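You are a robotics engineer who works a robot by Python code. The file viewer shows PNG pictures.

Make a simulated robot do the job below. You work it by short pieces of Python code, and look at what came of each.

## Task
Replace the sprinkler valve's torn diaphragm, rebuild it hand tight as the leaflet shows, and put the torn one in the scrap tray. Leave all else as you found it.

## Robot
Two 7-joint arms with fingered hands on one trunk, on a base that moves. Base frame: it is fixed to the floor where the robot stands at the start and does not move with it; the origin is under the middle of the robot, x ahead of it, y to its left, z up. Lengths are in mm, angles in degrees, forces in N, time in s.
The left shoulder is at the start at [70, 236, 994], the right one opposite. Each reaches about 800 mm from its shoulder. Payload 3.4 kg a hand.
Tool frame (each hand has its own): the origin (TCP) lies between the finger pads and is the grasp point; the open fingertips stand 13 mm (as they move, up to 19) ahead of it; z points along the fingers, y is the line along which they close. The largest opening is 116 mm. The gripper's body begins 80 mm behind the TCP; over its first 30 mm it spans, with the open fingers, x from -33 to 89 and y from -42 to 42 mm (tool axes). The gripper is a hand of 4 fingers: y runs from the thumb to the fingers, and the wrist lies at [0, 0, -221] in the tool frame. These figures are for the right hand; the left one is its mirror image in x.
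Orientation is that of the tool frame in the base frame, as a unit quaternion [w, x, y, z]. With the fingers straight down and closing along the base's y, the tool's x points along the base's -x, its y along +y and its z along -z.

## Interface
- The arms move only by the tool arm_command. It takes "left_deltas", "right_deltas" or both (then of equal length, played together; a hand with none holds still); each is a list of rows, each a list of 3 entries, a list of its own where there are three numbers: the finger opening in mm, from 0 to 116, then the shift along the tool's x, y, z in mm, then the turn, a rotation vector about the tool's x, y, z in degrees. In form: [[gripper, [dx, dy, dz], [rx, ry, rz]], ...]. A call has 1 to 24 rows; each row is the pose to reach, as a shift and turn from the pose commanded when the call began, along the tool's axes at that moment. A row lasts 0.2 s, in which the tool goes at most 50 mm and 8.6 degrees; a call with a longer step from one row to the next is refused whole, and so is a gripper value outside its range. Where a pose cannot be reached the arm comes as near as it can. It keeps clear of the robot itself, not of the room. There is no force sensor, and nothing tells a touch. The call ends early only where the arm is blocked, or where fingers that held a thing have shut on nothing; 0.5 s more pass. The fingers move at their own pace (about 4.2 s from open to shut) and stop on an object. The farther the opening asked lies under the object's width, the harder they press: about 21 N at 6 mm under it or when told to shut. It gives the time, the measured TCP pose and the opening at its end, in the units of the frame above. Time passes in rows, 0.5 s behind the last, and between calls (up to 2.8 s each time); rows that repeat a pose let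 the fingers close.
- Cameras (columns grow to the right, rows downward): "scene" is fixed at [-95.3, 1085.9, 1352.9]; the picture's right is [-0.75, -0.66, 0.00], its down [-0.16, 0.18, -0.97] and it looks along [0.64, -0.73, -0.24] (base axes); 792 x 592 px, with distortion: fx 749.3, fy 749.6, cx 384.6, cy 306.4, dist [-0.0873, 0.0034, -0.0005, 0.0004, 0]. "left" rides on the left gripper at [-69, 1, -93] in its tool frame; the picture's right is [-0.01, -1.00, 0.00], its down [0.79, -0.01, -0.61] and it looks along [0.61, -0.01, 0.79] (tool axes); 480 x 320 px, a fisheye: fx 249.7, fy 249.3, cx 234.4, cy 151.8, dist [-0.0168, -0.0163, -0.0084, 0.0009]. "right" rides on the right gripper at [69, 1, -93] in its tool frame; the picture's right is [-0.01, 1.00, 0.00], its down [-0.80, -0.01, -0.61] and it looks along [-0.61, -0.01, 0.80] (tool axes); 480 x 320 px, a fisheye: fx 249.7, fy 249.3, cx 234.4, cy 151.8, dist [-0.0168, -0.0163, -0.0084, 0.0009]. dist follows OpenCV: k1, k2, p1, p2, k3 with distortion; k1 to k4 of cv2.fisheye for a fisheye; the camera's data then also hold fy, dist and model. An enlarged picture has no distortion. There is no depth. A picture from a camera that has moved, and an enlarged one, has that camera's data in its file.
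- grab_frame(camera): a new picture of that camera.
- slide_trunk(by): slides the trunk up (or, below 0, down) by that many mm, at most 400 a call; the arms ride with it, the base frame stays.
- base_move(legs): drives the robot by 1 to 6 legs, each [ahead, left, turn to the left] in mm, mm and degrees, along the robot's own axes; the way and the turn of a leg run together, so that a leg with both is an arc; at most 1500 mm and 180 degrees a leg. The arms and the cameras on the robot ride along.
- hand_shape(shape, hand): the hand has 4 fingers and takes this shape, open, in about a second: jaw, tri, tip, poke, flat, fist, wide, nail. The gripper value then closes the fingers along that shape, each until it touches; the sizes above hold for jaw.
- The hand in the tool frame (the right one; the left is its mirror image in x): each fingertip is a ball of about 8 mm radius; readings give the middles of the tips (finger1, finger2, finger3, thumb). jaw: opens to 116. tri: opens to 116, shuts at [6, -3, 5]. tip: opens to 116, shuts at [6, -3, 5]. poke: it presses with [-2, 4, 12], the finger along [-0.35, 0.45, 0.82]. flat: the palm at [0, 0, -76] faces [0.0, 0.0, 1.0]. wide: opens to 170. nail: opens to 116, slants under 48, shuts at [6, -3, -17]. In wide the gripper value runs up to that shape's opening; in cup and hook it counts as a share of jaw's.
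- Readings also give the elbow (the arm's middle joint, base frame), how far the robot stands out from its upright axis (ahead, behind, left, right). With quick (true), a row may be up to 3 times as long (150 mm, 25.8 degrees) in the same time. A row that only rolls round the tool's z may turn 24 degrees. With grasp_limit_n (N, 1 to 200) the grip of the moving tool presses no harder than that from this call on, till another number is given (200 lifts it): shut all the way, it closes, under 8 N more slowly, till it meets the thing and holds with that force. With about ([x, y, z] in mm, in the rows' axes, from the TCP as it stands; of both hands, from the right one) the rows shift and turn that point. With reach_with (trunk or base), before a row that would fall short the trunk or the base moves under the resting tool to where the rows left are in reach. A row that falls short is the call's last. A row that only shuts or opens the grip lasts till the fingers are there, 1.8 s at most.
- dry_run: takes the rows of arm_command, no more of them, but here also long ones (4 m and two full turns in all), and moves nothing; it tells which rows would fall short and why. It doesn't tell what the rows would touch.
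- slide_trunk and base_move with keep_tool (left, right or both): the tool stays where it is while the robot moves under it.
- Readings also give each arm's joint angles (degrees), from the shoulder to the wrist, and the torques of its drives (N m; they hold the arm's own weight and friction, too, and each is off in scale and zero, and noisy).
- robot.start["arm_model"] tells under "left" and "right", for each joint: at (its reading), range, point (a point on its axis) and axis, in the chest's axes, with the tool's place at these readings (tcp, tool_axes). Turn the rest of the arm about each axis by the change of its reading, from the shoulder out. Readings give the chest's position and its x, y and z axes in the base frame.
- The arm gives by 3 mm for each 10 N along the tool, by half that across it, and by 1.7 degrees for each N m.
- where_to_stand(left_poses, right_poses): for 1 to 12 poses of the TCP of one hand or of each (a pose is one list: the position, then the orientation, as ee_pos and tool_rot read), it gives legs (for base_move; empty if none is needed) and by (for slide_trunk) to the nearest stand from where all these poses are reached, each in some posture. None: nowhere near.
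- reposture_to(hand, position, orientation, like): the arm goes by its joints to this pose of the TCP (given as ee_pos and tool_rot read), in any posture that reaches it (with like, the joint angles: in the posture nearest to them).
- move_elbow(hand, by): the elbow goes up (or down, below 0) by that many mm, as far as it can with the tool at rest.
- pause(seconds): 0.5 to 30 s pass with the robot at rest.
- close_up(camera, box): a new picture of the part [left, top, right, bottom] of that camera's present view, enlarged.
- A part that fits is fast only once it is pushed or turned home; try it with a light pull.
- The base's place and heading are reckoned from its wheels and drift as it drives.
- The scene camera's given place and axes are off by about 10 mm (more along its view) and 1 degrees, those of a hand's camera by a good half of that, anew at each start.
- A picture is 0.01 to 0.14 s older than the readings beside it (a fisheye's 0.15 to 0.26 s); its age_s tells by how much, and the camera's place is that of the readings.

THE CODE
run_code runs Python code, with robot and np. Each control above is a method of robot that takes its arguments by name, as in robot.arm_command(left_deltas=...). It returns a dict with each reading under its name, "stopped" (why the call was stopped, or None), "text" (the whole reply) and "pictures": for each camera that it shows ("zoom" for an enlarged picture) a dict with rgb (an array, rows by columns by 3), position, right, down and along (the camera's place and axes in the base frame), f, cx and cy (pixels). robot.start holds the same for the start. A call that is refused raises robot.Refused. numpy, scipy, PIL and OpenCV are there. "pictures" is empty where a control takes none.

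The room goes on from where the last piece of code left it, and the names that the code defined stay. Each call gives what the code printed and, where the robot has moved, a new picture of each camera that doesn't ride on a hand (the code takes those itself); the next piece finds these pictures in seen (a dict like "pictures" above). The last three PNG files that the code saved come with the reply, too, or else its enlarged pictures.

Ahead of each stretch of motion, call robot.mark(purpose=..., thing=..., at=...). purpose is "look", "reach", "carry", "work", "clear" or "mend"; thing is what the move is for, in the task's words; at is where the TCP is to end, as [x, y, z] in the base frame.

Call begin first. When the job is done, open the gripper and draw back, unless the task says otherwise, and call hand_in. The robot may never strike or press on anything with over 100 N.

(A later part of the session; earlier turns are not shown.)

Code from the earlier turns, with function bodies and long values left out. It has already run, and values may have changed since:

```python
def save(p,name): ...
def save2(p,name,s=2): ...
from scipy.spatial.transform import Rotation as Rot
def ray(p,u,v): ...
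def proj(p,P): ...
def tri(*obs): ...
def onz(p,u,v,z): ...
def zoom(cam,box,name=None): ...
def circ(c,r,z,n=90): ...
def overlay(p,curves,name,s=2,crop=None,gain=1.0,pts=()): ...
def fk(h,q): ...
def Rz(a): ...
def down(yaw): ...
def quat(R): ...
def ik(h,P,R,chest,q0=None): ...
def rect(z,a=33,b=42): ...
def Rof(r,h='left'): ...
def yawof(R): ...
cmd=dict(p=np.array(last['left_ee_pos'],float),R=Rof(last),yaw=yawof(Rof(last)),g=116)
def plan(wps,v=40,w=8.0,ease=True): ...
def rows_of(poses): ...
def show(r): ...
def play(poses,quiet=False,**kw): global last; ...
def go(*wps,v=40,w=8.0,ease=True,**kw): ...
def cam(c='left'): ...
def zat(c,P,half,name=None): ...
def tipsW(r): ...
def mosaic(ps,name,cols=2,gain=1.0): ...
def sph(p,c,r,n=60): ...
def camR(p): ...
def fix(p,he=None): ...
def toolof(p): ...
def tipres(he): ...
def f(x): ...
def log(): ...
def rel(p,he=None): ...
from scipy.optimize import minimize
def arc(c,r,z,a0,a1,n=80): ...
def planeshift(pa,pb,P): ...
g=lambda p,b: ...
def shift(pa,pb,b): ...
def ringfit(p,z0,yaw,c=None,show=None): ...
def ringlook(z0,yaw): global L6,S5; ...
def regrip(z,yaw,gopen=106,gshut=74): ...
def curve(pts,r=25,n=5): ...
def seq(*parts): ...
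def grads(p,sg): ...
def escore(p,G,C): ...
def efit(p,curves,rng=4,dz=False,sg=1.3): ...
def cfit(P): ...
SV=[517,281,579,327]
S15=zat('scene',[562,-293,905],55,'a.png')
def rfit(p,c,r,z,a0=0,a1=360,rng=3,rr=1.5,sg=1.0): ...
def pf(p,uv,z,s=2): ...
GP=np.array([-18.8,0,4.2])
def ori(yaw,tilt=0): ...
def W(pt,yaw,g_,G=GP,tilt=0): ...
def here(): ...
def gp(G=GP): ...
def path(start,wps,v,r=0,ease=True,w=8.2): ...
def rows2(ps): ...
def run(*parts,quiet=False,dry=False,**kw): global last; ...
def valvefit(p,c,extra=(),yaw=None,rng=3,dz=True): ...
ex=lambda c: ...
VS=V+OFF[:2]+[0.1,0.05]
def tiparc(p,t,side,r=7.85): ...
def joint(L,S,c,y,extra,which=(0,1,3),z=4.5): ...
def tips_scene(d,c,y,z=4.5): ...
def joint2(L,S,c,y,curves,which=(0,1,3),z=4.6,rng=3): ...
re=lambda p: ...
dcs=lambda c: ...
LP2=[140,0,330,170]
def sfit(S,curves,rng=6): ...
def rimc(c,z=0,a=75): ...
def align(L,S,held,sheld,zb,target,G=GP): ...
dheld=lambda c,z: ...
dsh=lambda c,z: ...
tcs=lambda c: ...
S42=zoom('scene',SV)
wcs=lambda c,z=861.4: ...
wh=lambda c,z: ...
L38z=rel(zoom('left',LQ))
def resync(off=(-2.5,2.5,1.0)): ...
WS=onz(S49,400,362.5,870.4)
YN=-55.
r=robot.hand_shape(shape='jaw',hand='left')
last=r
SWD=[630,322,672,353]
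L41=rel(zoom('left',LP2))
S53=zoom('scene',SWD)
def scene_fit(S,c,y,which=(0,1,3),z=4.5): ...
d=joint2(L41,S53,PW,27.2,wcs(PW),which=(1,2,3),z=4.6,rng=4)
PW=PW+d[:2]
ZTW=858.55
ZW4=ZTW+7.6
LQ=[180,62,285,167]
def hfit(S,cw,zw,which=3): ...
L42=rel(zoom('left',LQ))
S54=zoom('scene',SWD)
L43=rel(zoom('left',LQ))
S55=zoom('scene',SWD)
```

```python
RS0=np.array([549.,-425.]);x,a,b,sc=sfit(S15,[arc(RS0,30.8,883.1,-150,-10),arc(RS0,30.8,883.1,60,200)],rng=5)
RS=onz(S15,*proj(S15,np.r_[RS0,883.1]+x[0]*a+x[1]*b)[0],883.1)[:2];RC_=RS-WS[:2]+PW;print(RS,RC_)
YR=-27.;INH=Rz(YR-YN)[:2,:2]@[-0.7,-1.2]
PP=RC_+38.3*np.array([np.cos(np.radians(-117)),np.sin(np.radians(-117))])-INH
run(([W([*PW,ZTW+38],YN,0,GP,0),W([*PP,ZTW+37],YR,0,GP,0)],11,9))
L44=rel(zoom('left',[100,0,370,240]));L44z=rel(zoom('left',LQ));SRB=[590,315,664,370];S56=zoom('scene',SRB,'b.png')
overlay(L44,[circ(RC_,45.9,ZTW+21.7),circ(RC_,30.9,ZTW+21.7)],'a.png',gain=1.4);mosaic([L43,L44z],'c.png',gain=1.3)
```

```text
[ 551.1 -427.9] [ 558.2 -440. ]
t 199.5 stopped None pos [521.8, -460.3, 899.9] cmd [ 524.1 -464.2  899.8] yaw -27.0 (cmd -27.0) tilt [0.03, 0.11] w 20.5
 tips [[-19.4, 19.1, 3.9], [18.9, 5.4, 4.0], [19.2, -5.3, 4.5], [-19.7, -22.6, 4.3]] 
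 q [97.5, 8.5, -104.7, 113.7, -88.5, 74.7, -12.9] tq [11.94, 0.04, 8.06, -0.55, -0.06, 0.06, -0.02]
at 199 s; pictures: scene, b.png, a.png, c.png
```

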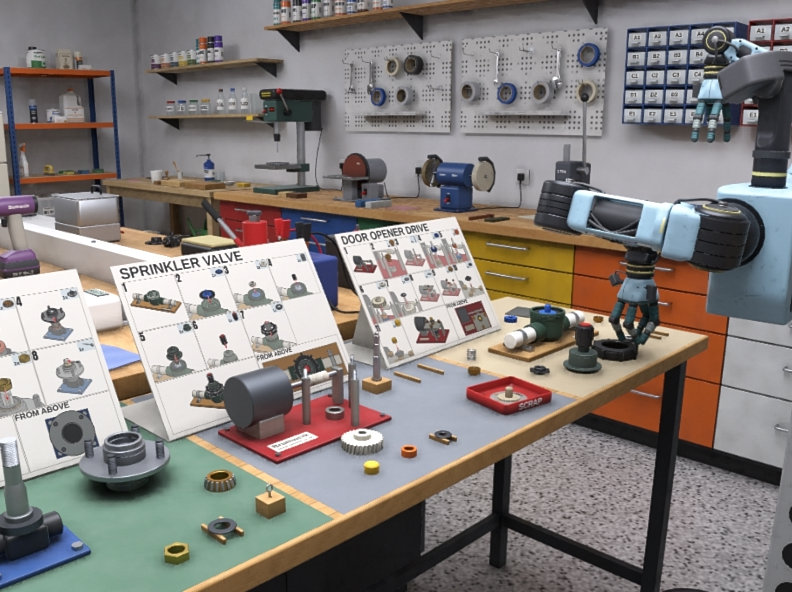

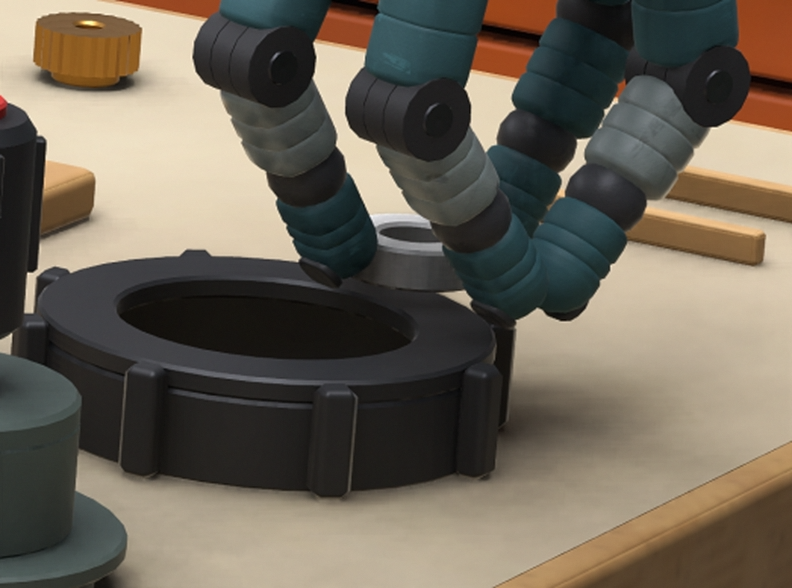

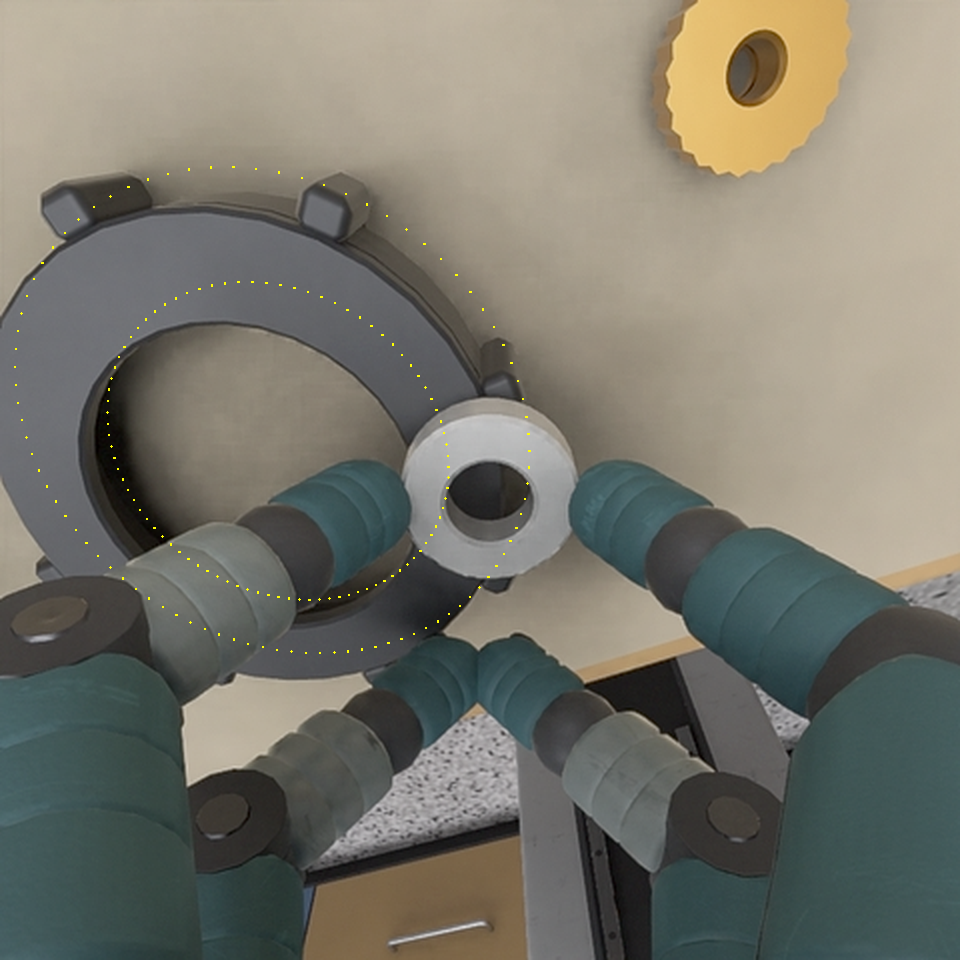

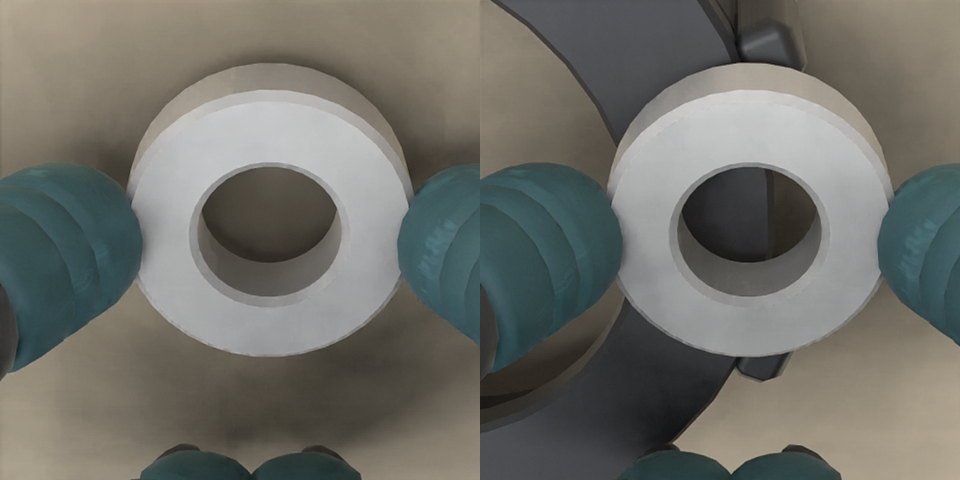

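```python
c0=pf(L44,[(80,430),(110,355),(220,322),(330,360),(405,440),(300,627),(110,545)],ZTW+21.7);print(c0)
rc=[arc(c0,30.9,ZTW+21.7,YR-60,YR+130,150),arc(c0,45.7,ZTW+21.3,YR-55,YR-30,30),arc(c0,45.7,ZTW+21.3,YR-15,YR+15,30),arc(c0,45.7,ZTW+21.3,YR+165,YR+195,30)]
d=efit(L44,rc,rng=2,dz=True);print(d.round(2).tolist());RC_=c0[:2]+d[:2];ZR=ZTW+21.7+d[2];print(RC_,ZR)
overlay(L44,[k+d for k in rc],'a.png',gain=1.4)
dh=efit(L44z,wh(PP,ZTW+37-9.5));print(dh.round(2).tolist())
cw=PP+dh[:2]-RC_+RS
x,a,b,sc=sfit(S56,[arc(cw,15,889.5+.8,60,180),arc(cw,14.2,889.5+9,-80,-10),arc(cw,7.9,889.5+9,-90,150)],rng=4);print(x);overlay(S56,sc+[circ(RS,30.8,883.1)],'b.png',gain=1.5,crop=[200,150,600,400],s=3)
```

```text
[ 555.1 -430.6   32.1]
[0.89, -2.44, 3.94]
[ 556. -433.] 884.1863761140229
[-0.5, -0.91, 0.0]
[-0.2  2.3]
at 199 s; pictures: a.png, b.png
```

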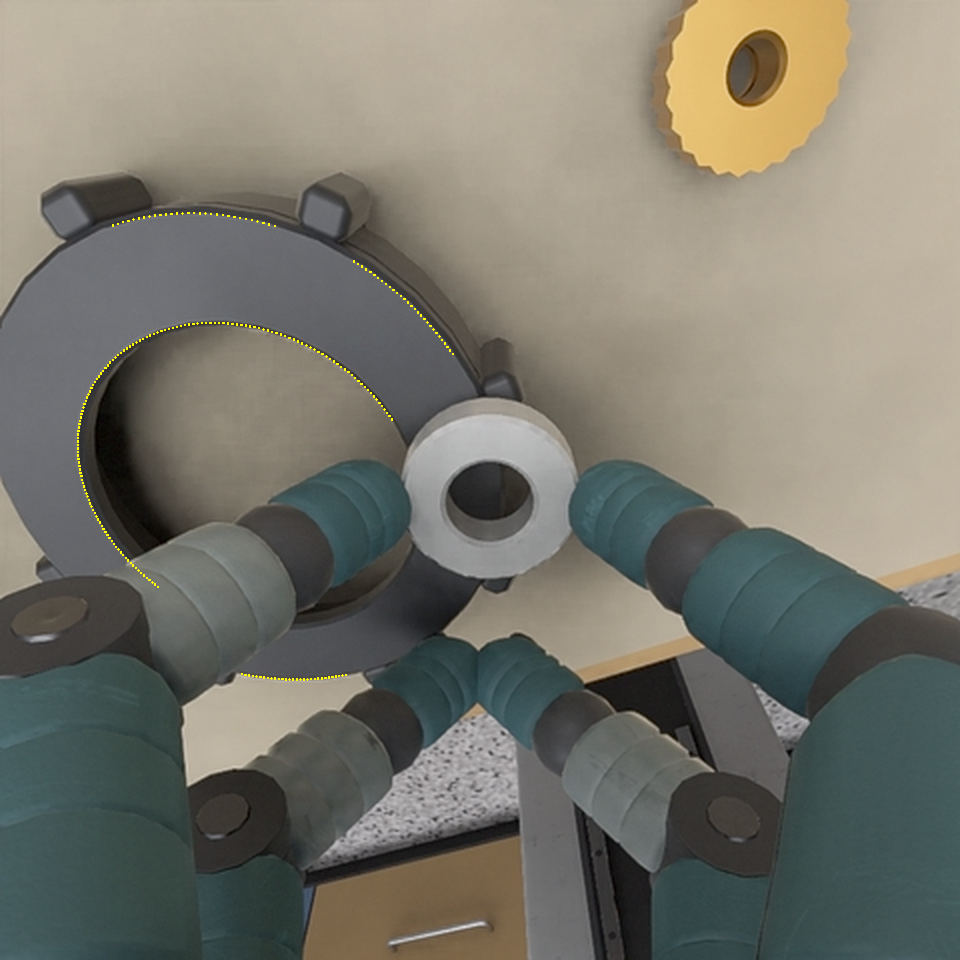

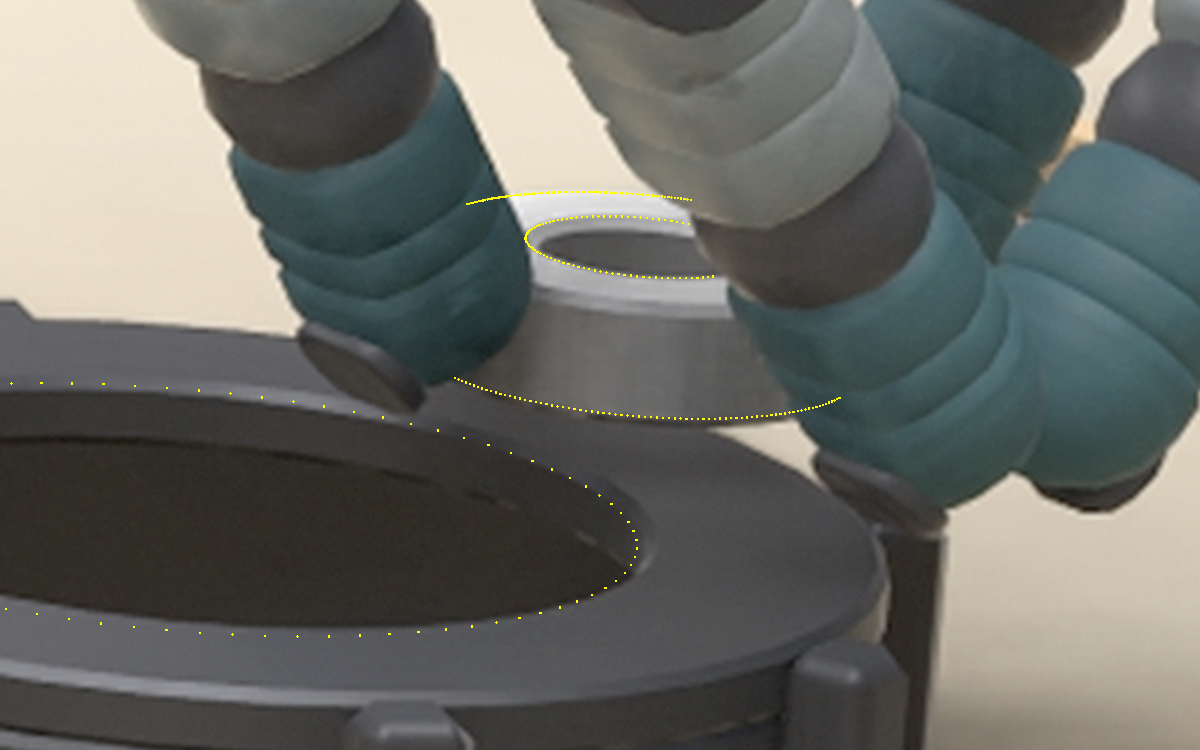

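```python
RC_=np.array([555.6,-431.9]);PP=PP+[-2.1,7.8];ZP=ZTW+37-4.0
run(([W([*PP,ZTW+36],YR,0,GP,0),W([*PP,ZP],YR,0,GP,0)],3.5,2),([W([*PP,ZP],YR,38,GP,0)],2))
L45=rel(zoom('left',[100,0,370,240]));L45z=rel(zoom('left',LP2));S57=zoom('scene',SRB,'b.png')
dw=efit(L45z,wcs(PP,ZP-9.5));print(dw.round(2).tolist(),efit(L45z,wcs(PP,ZP-9.5),dz=True).round(2).tolist());overlay(L45,[k+dw for k in wcs(PP,ZP-9.5)],'a.png',gain=1.4)
```

```text
t 201.9 stopped None pos [518.6, -452.6, 897.1] cmd [ 522.  -456.4  895.8] yaw -27.0 (cmd -27.0) tilt [0.08, 0.33] w 40.3
 tips [[-19.2, 26.6, 3.6], [18.8, 29.4, 4.9], [18.9, -27.1, 5.5], [-18.6, -26.2, 4.4]] 
 q [97.5, 9.7, -105.4, 115.3, -89.4, 74.4, -12.4] tq [10.99, -0.44, 7.75, -0.86, 0.11, -0.43, -0.02]
[-0.44, -0.37, 0.0] [0.47, -1.05, 2.25]
at 202 s; pictures: scene, b.png, a.png
```

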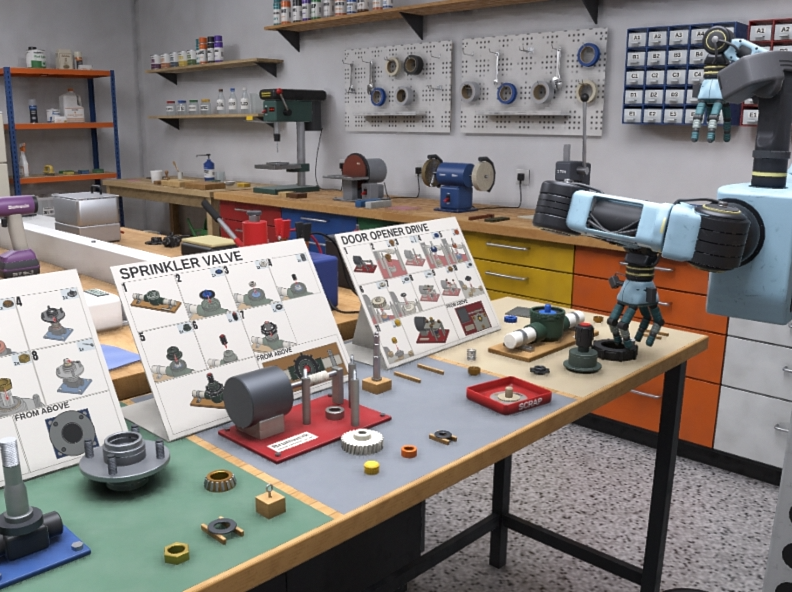

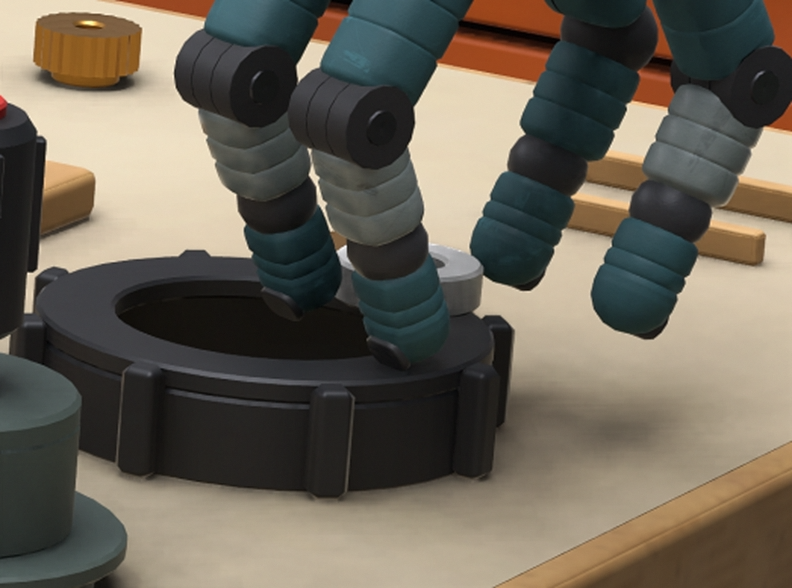

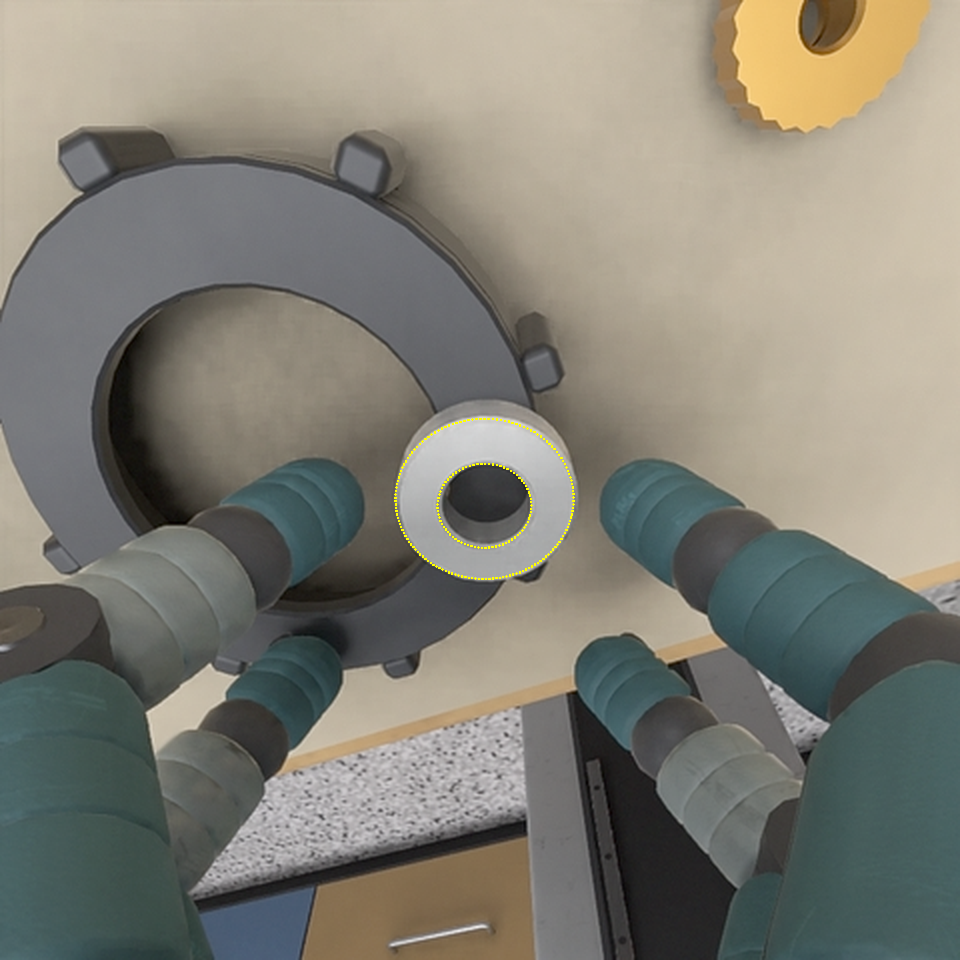

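```python
PP=PP+[-0.1,-0.6];ZP2=ZP-4.0;TL2=14.
run(([W([*PP,ZP2],YR,38,GP,TL2)],2))
L46=rel(zoom('left',LP2));SRC=[612,322,654,353];S58=zoom('scene',SRC)
dw=efit(L46,wcs(PP,ZP-9.2));print(dw.round(2).tolist(),efit(L46,wcs(PP,ZP-9.2),dz=True).round(2).tolist());overlay(L46,[k+dw for k in wcs(PP,ZP-9.2)],'a.png',gain=1.2,pts=[[*PP,ZP2],[*PP+dw[:2],ZP2]]);overlay(S58,[],'b.png',s=1,gain=1.4)
```

```text
t 203.2 stopped None pos [520.4, -453.4, 897.4] cmd [ 523.3 -457.7  896.2] yaw -26.9 (cmd -27.0) tilt [-12.67, 6.19] w 39.3
 tips [[-19.2, 26.6, 3.6], [19.0, 27.1, 5.3], [18.9, -27.1, 5.5], [-18.6, -26.2, 4.4]] 
 q [94.6, 5.9, -104.1, 101.8, -75.0, 81.1, -24.6] tq [11.82, -0.18, 8.45, -0.84, 0.3, 0.17, -0.03]
[0.47, 0.24, 0.0] [1.42, -0.47, 1.37]
at 203 s; pictures: scene, a.png, b.png
```

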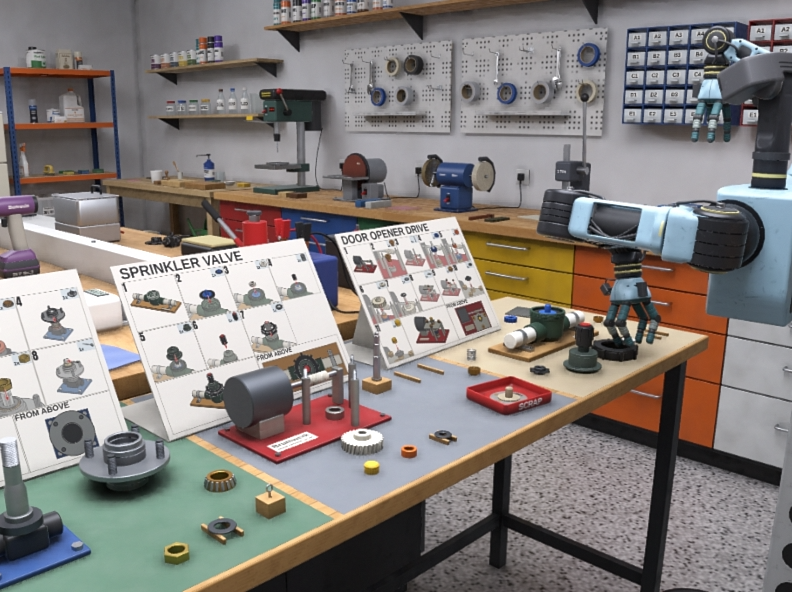

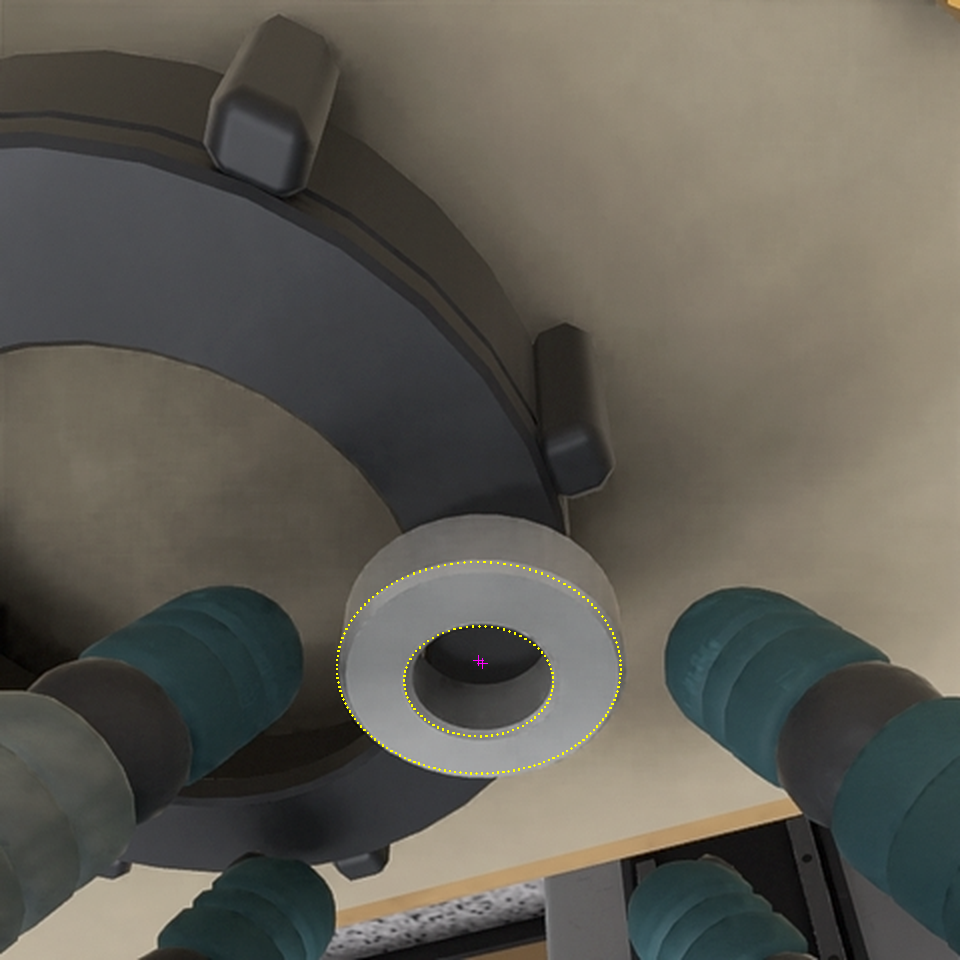

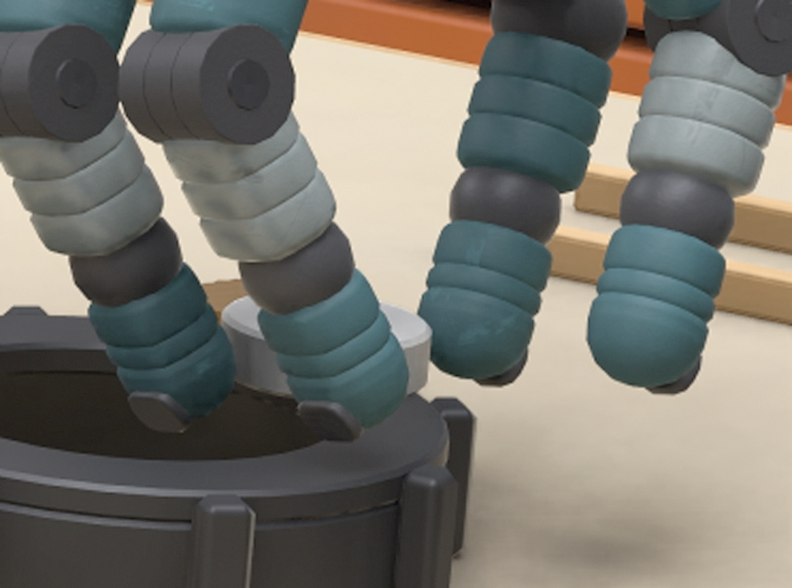

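```python
PP=PP+[0.4,0.1]
run(([W([*PP,ZP2],YR,0,GP,TL2)],2),grasp_limit_n=8,quiet=True)
run(([W([*PP,ZP2+12],YR,0,GP,TL2)],4))
L47=rel(zoom('left',LQ));dh=efit(L47,wh(PP,ZP2+12-4.7));print(dh.round(2).tolist());S59=zoom('scene',SRC)
assert last['left_gripper_width']>12 and np.abs(dh).max()<2.5
V5=np.array([716.,-414.5])
robot.mark(purpose='carry',thing='valve washer',at=[*V5+[-15,8],953])
run(([W([*PP+[10,5],925],YR,0,GP,TL2),W([*V5+[-75,-20],978],YR,0,GP,TL2),W([*V5,978],YR,0,GP,TL2),W([*V5,965],YR,0,GP,TL2)],16,20))
L48=rel(zoom('left',LP2));S60=zoom('scene',SV);overlay(L48,[circ(V5,19.9,936),circ(V5,34.95,940.3)],'a.png',gain=1.3);overlay(S60,[circ(VS,15,960.7),circ(VS,15,968.8)],'b.png',gain=1.3)
```

```text
t 207.1 stopped None pos [521.6, -453.3, 909.7] cmd [ 523.7 -457.6  908.2] yaw -27.0 (cmd -27.0) tilt [-12.55, 6.17] w 16.9
 tips [[-18.5, 20.6, 4.2], [19.4, 5.1, 3.5], [18.7, -5.9, 4.2], [-18.5, -20.0, 3.8]] 
 q [95.6, 6.3, -102.9, 102.2, -73.9, 82.2, -24.5] tq [12.72, 1.15, 8.7, -0.74, 0.29, 0.2, -0.01]
[0.65, 0.64, 0.0]
t 210.8 stopped None pos [697.5, -402.6, 974.4] cmd [ 700.7 -406.7  973.6] yaw -26.9 (cmd -27.0) tilt [-12.64, 6.3] w 15.6
 tips [[-18.5, 20.6, 4.2], [19.4, 5.1, 3.5], [18.7, -5.9, 4.2], [-18.9, -20.9, 4.6]] 
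 q [98.0, 6.1, -98.7, 65.9, -72.0, 98.0, -57.9] tq [15.25, 0.02, 7.55, -1.43, 0.11, 0.06, -0.02]
at 211 s; pictures: scene, a.png, b.png
```

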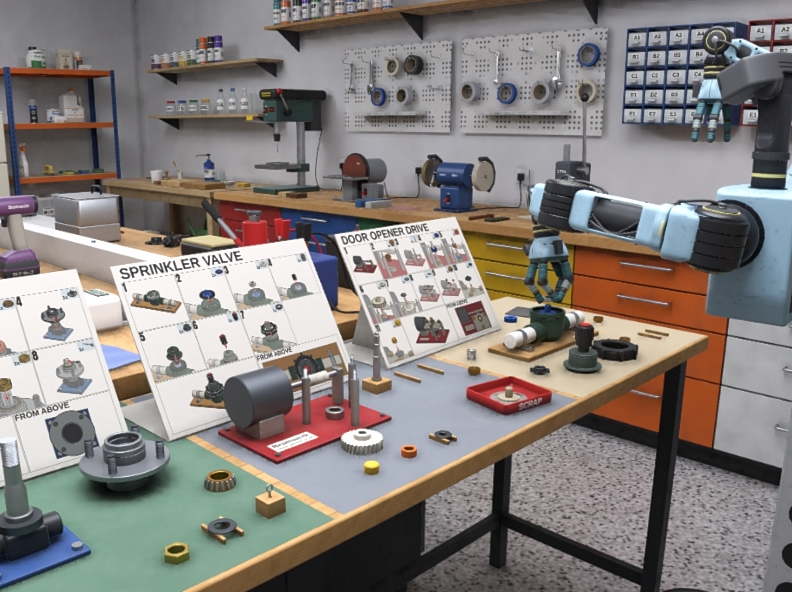

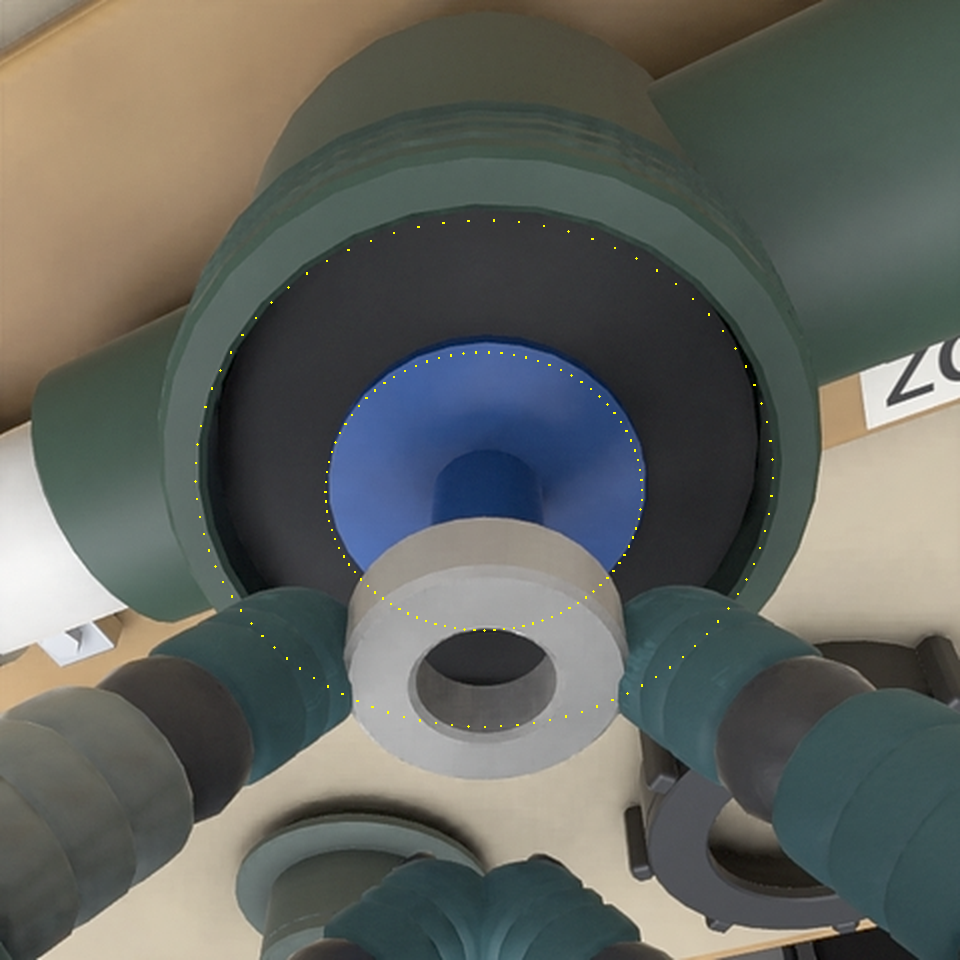

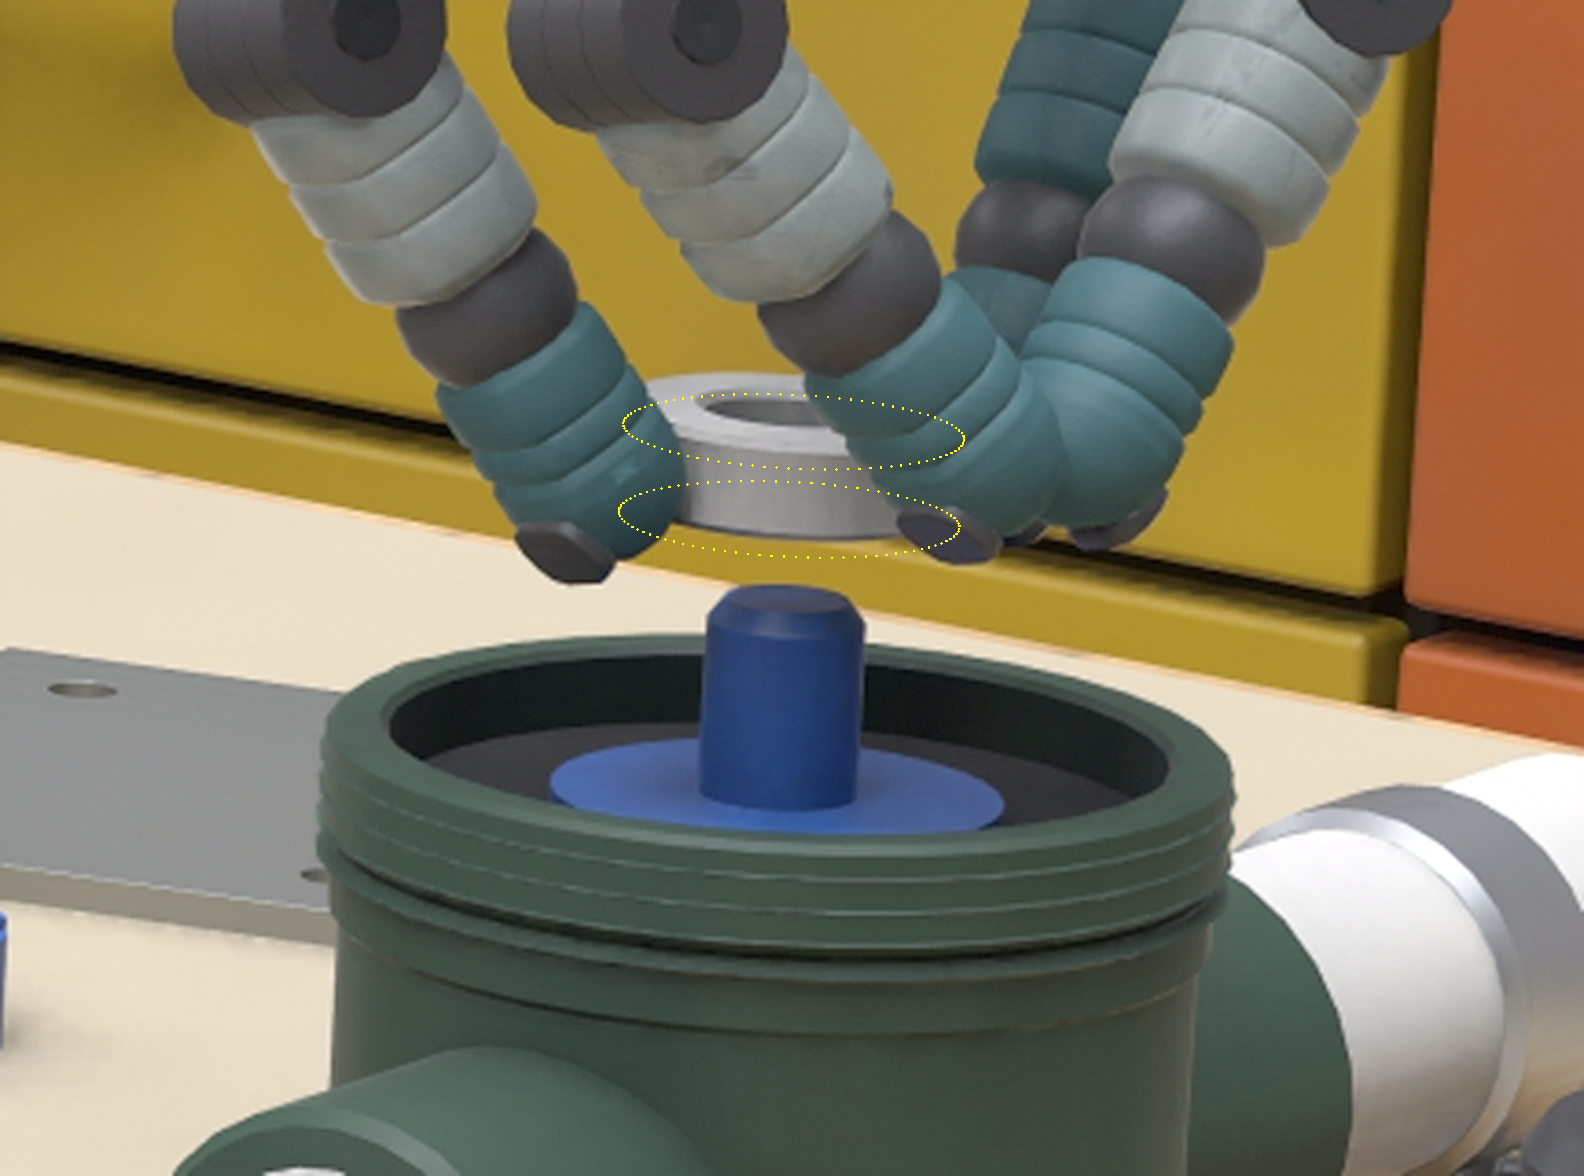

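```python
x,a,b,sc=sfit(S42,[arc(VS,20,936.4,-170,70,200),circ(VS,5.6,954.4)],rng=1.2);print('stem in scene',x.round(2).tolist())
plate=lambda c,z:[arc(c,20,936+z,cmd['yaw']-120,cmd['yaw']+120,200)]
wsh=lambda c,z:[arc(c,15,z+.8,80,150),arc(c,15,z+8.2,80,135),arc(c,14.2,z+9,-65,-5),arc(c,7.9,z+9,-70,120)]
mv,zb=align(L48,S60,wh,wsh,965-4.7,plate);print(mv)
assert np.abs(mv).max()<2.5
V5=V5+mv;ZG=965-(zb-955)
run(([W([*V5,ZG],YR,0,GP,TL2)],2.5,0,False))
L48=rel(zoom('left',LP2));S60=zoom('scene',SV);mv,zb=align(L48,S60,wh,wsh,ZG-4.7,plate);print(mv)
```

```text
stem in scene [0.19, 0.98]
in hand [0.13, -0.18, 0.0] held - target [0.09, 0.3] bottom z 961.75 scene right: seen -0.71 expected -0.22
[-0.3 -0.4]
t 211.8 stopped None pos [697.6, -405.4, 967.3] cmd [ 700.3 -407.1  966.9] yaw -26.9 (cmd -27.0) tilt [-12.53, 6.27] w 16.7
 tips [[-18.5, 20.6, 4.2], [19.4, 5.1, 3.5], [18.7, -5.9, 4.2], [-18.3, -21.0, 3.8]] 
 q [97.3, 5.9, -99.0, 65.8, -72.4, 97.3, -57.9] tq [15.3, -0.02, 7.31, -1.1, 0.11, 0.25, -0.02]
in hand [0.05, -0.11, 0.0] held - target [-0.21, -0.38] bottom z 955.17 scene right: seen -0.64 expected 0.37
[-0.2  0.1]
at 212 s; pictures: scene, a.png, b.png
```

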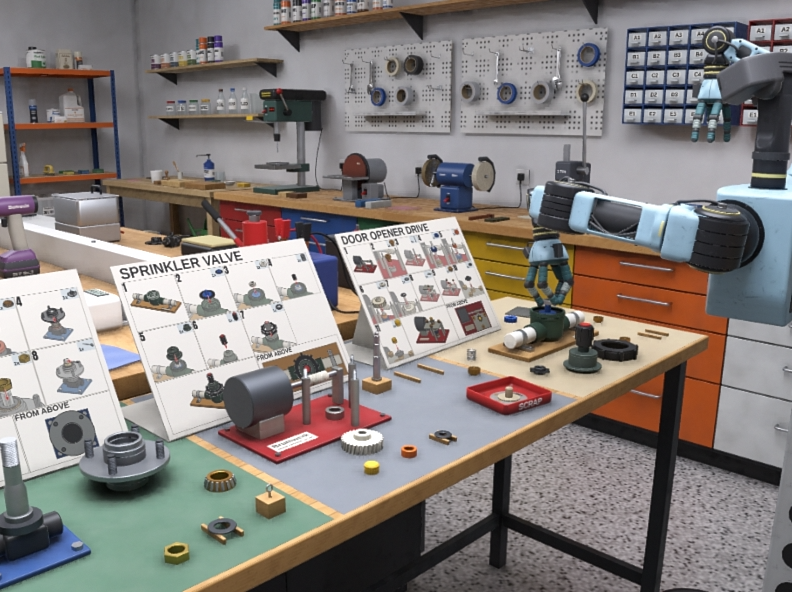

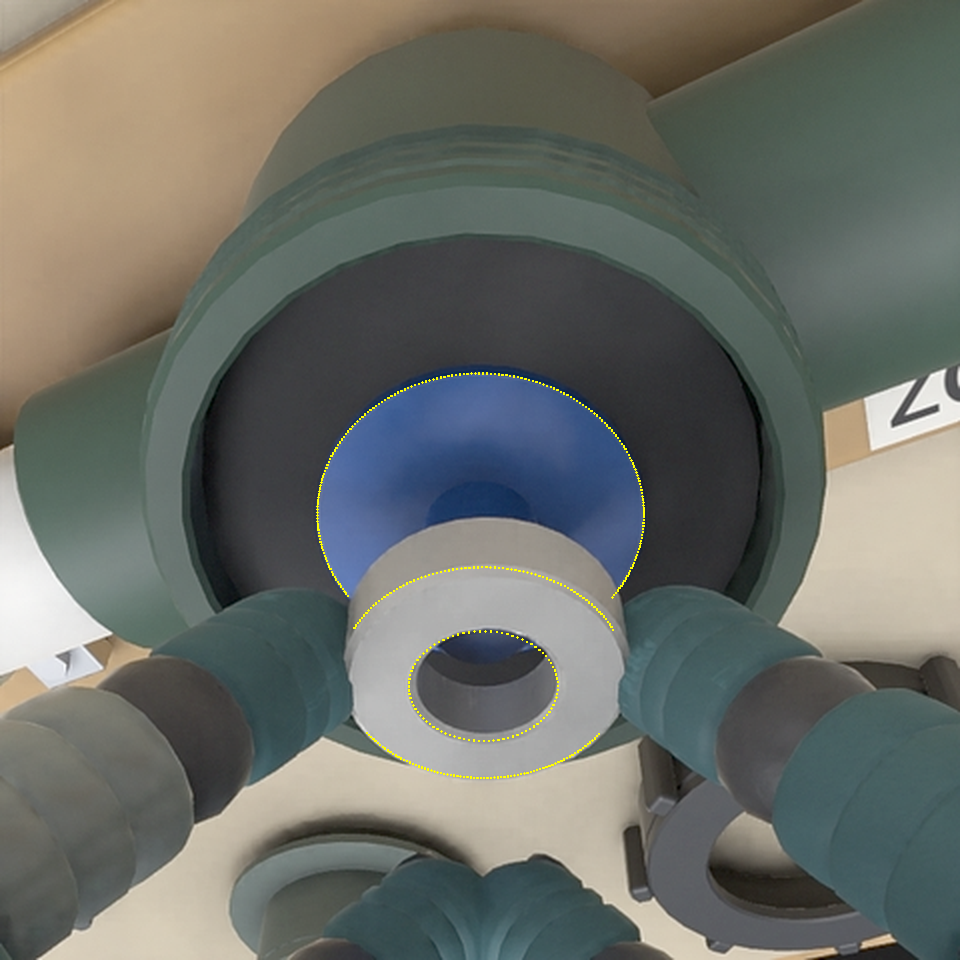

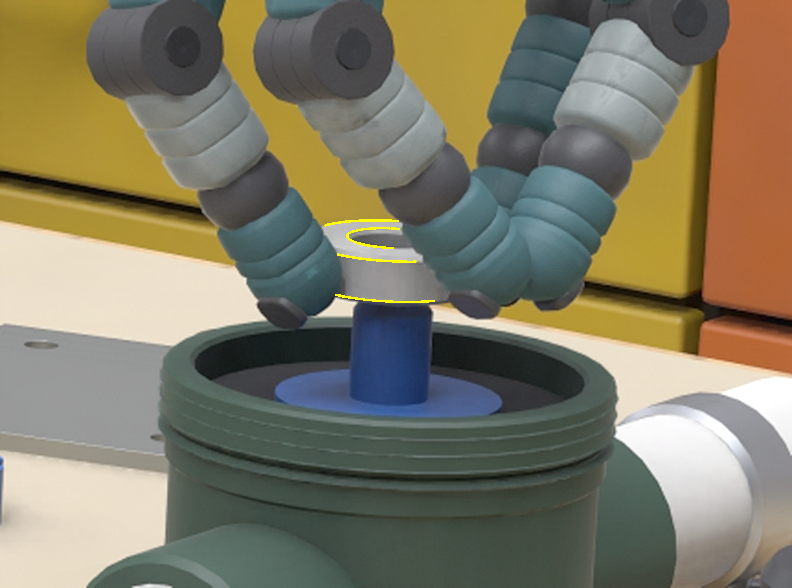

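```python
V5=V5+[-0.6,0.55]
run(([W([*V5,ZG-1],YR,0,GP,TL2)],2,0,False),([W([*V5,ZG-7],YR,0,GP,TL2)],2,0,False))
L49=rel(zoom('left',LQ));S61=zoom('scene',SV);dh=efit(L49,wh(V5,ZG-7-4.7));print(dh.round(2).tolist());overlay(L49,[],'a.png',gain=1.3);mosaic([S60,S61],'b.png',gain=1.3)
```

```text
t 212.9 stopped None pos [697.0, -403.6, 960.5] cmd [ 699.7 -406.5  959.9] yaw -27.0 (cmd -27.0) tilt [-12.58, 6.06] w 17.1
 tips [[-18.5, 20.6, 4.2], [19.4, 5.1, 3.5], [18.7, -5.9, 4.2], [-18.3, -21.0, 3.8]] 
 q [96.8, 6.1, -99.3, 66.2, -72.7, 96.7, -57.8] tq [15.01, 1.04, 6.94, -1.18, -0.03, -0.04, 0.03]
[-1.57, 0.49, 0.0]
at 213 s; pictures: scene, a.png, b.png
```

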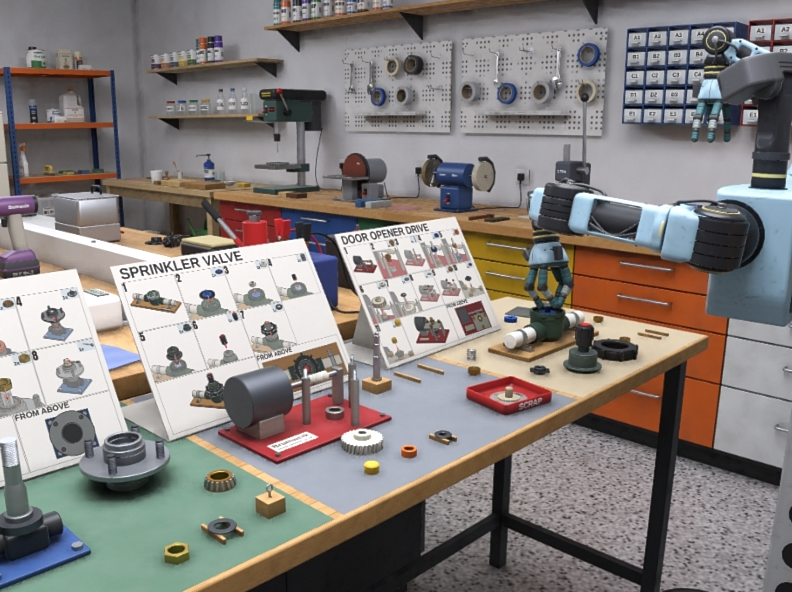

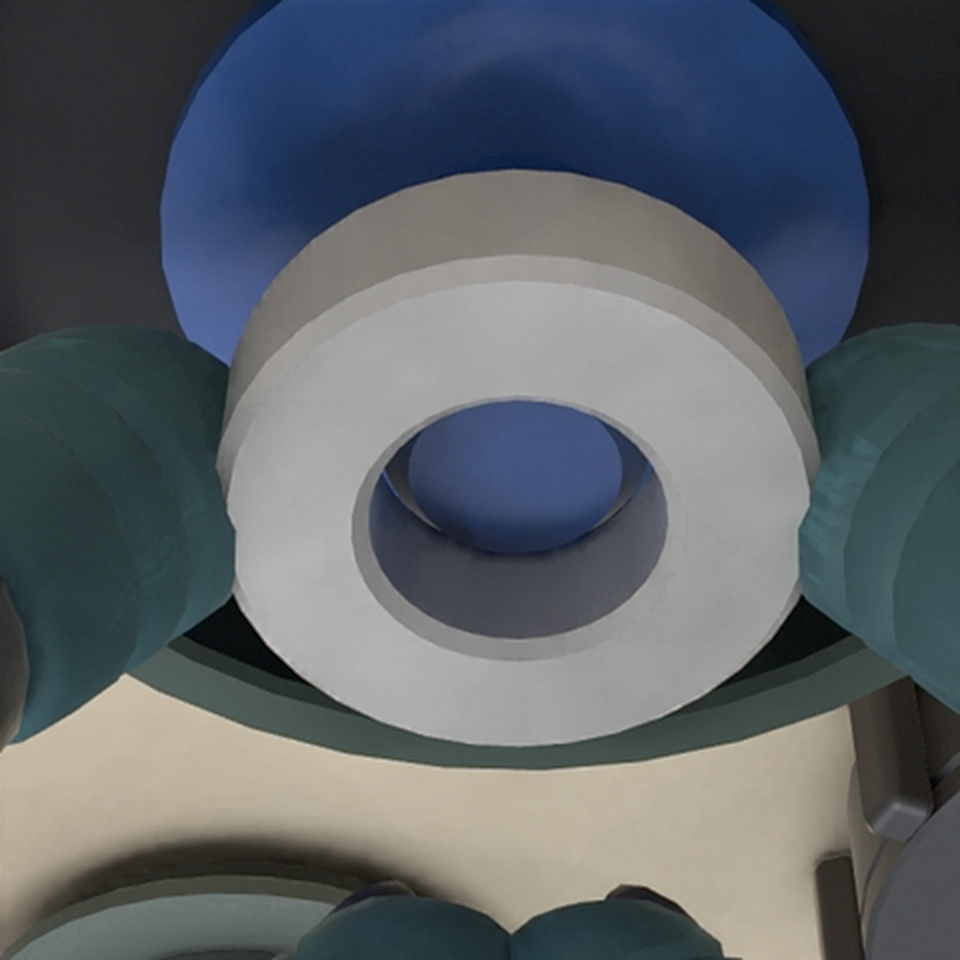

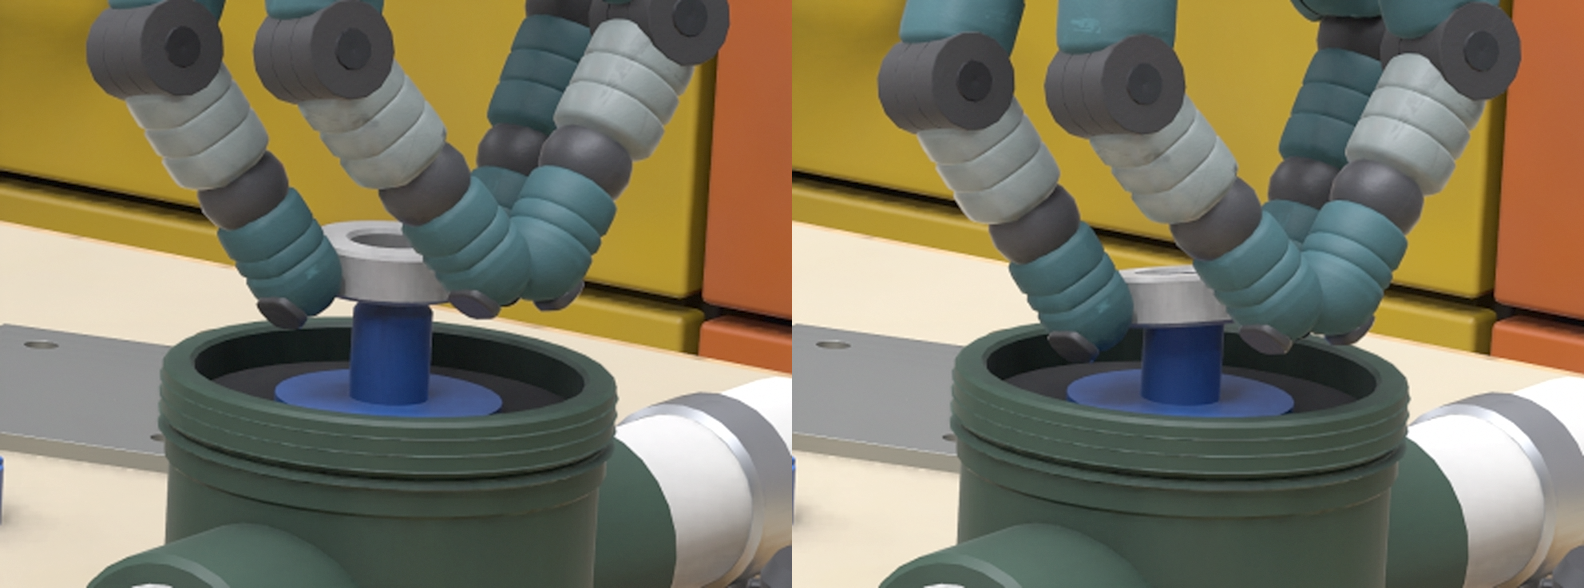

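```python
u=Rz(YR)@[1,0,0];vv=Rz(YR)@[0,1,0];G0=np.r_[V5,ZG-7]
def wmodel(x):
    Rm=Rot.from_rotvec(vv*np.radians(x[3])).as_matrix()
    cs=[arc([0,0],15.05,3.6,YR-60,YR+60),arc([0,0],14.3,4.5,YR+120,YR+240),circ([0,0],8.1,4.5),arc([0,0],15.05,-3.7,YR-60,YR+60),arc([0,0],14.3,4.5,YR-60,YR+60),arc([0,0],7.5,3.8,YR+90,YR+270)]
    return [k@Rm.T+G0+x[0]*u+x[1]*vv+[0,0,x[2]] for k in cs]
def wfit(L):
    G=grads(L,2.5);F=lambda x:-sum(escore(L,G,k) for k in wmodel(x));best=None
    for t in(0,5,10):
      for r0 in (0,-1):
        x0=np.array([r0,0,.5,t]);s=minimize(F,x0,method='Nelder-Mead',options=dict(initial_simplex=np.r_[[x0],x0+np.diag([.4,.4,.6,2])]))
        if best is None or s.fun<best.fun:best=s
    return best.x
x=wfit(L49);print('washer (toward cam, side, z, tilt)',x.round(2).tolist())
zs=953-1.55
st=pf(L49,[(409,470),(622,470),(516,552),(440,526),(595,524)],zs);pl=pf(L49,[(161,220),(868,230),(180,335),(850,310),(215,65)],zs-18)
print('stem',st,(np.r_[st[:2],0]-G0)@u,'plate',pl,(np.r_[pl[:2],0]-G0)@u,(np.r_[pl[:2],0]-G0)@vv,'G z',G0[2],'stem top',zs)
overlay(L49,wmodel(x)+[circ(st,st[2],zs)],'a.png',gain=1.3)
```

```text
washer (toward cam, side, z, tilt) [1.84, -0.35, 1.88, 4.61]
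stem [ 715.6 -414.9    5.4] 0.7275214665390576 plate [ 715.4 -414.5   19.9] 0.3006438553620819 -0.007602193183494662 G z 951.2501936817065 stem top 951.45
at 213 s; pictures: a.png
```

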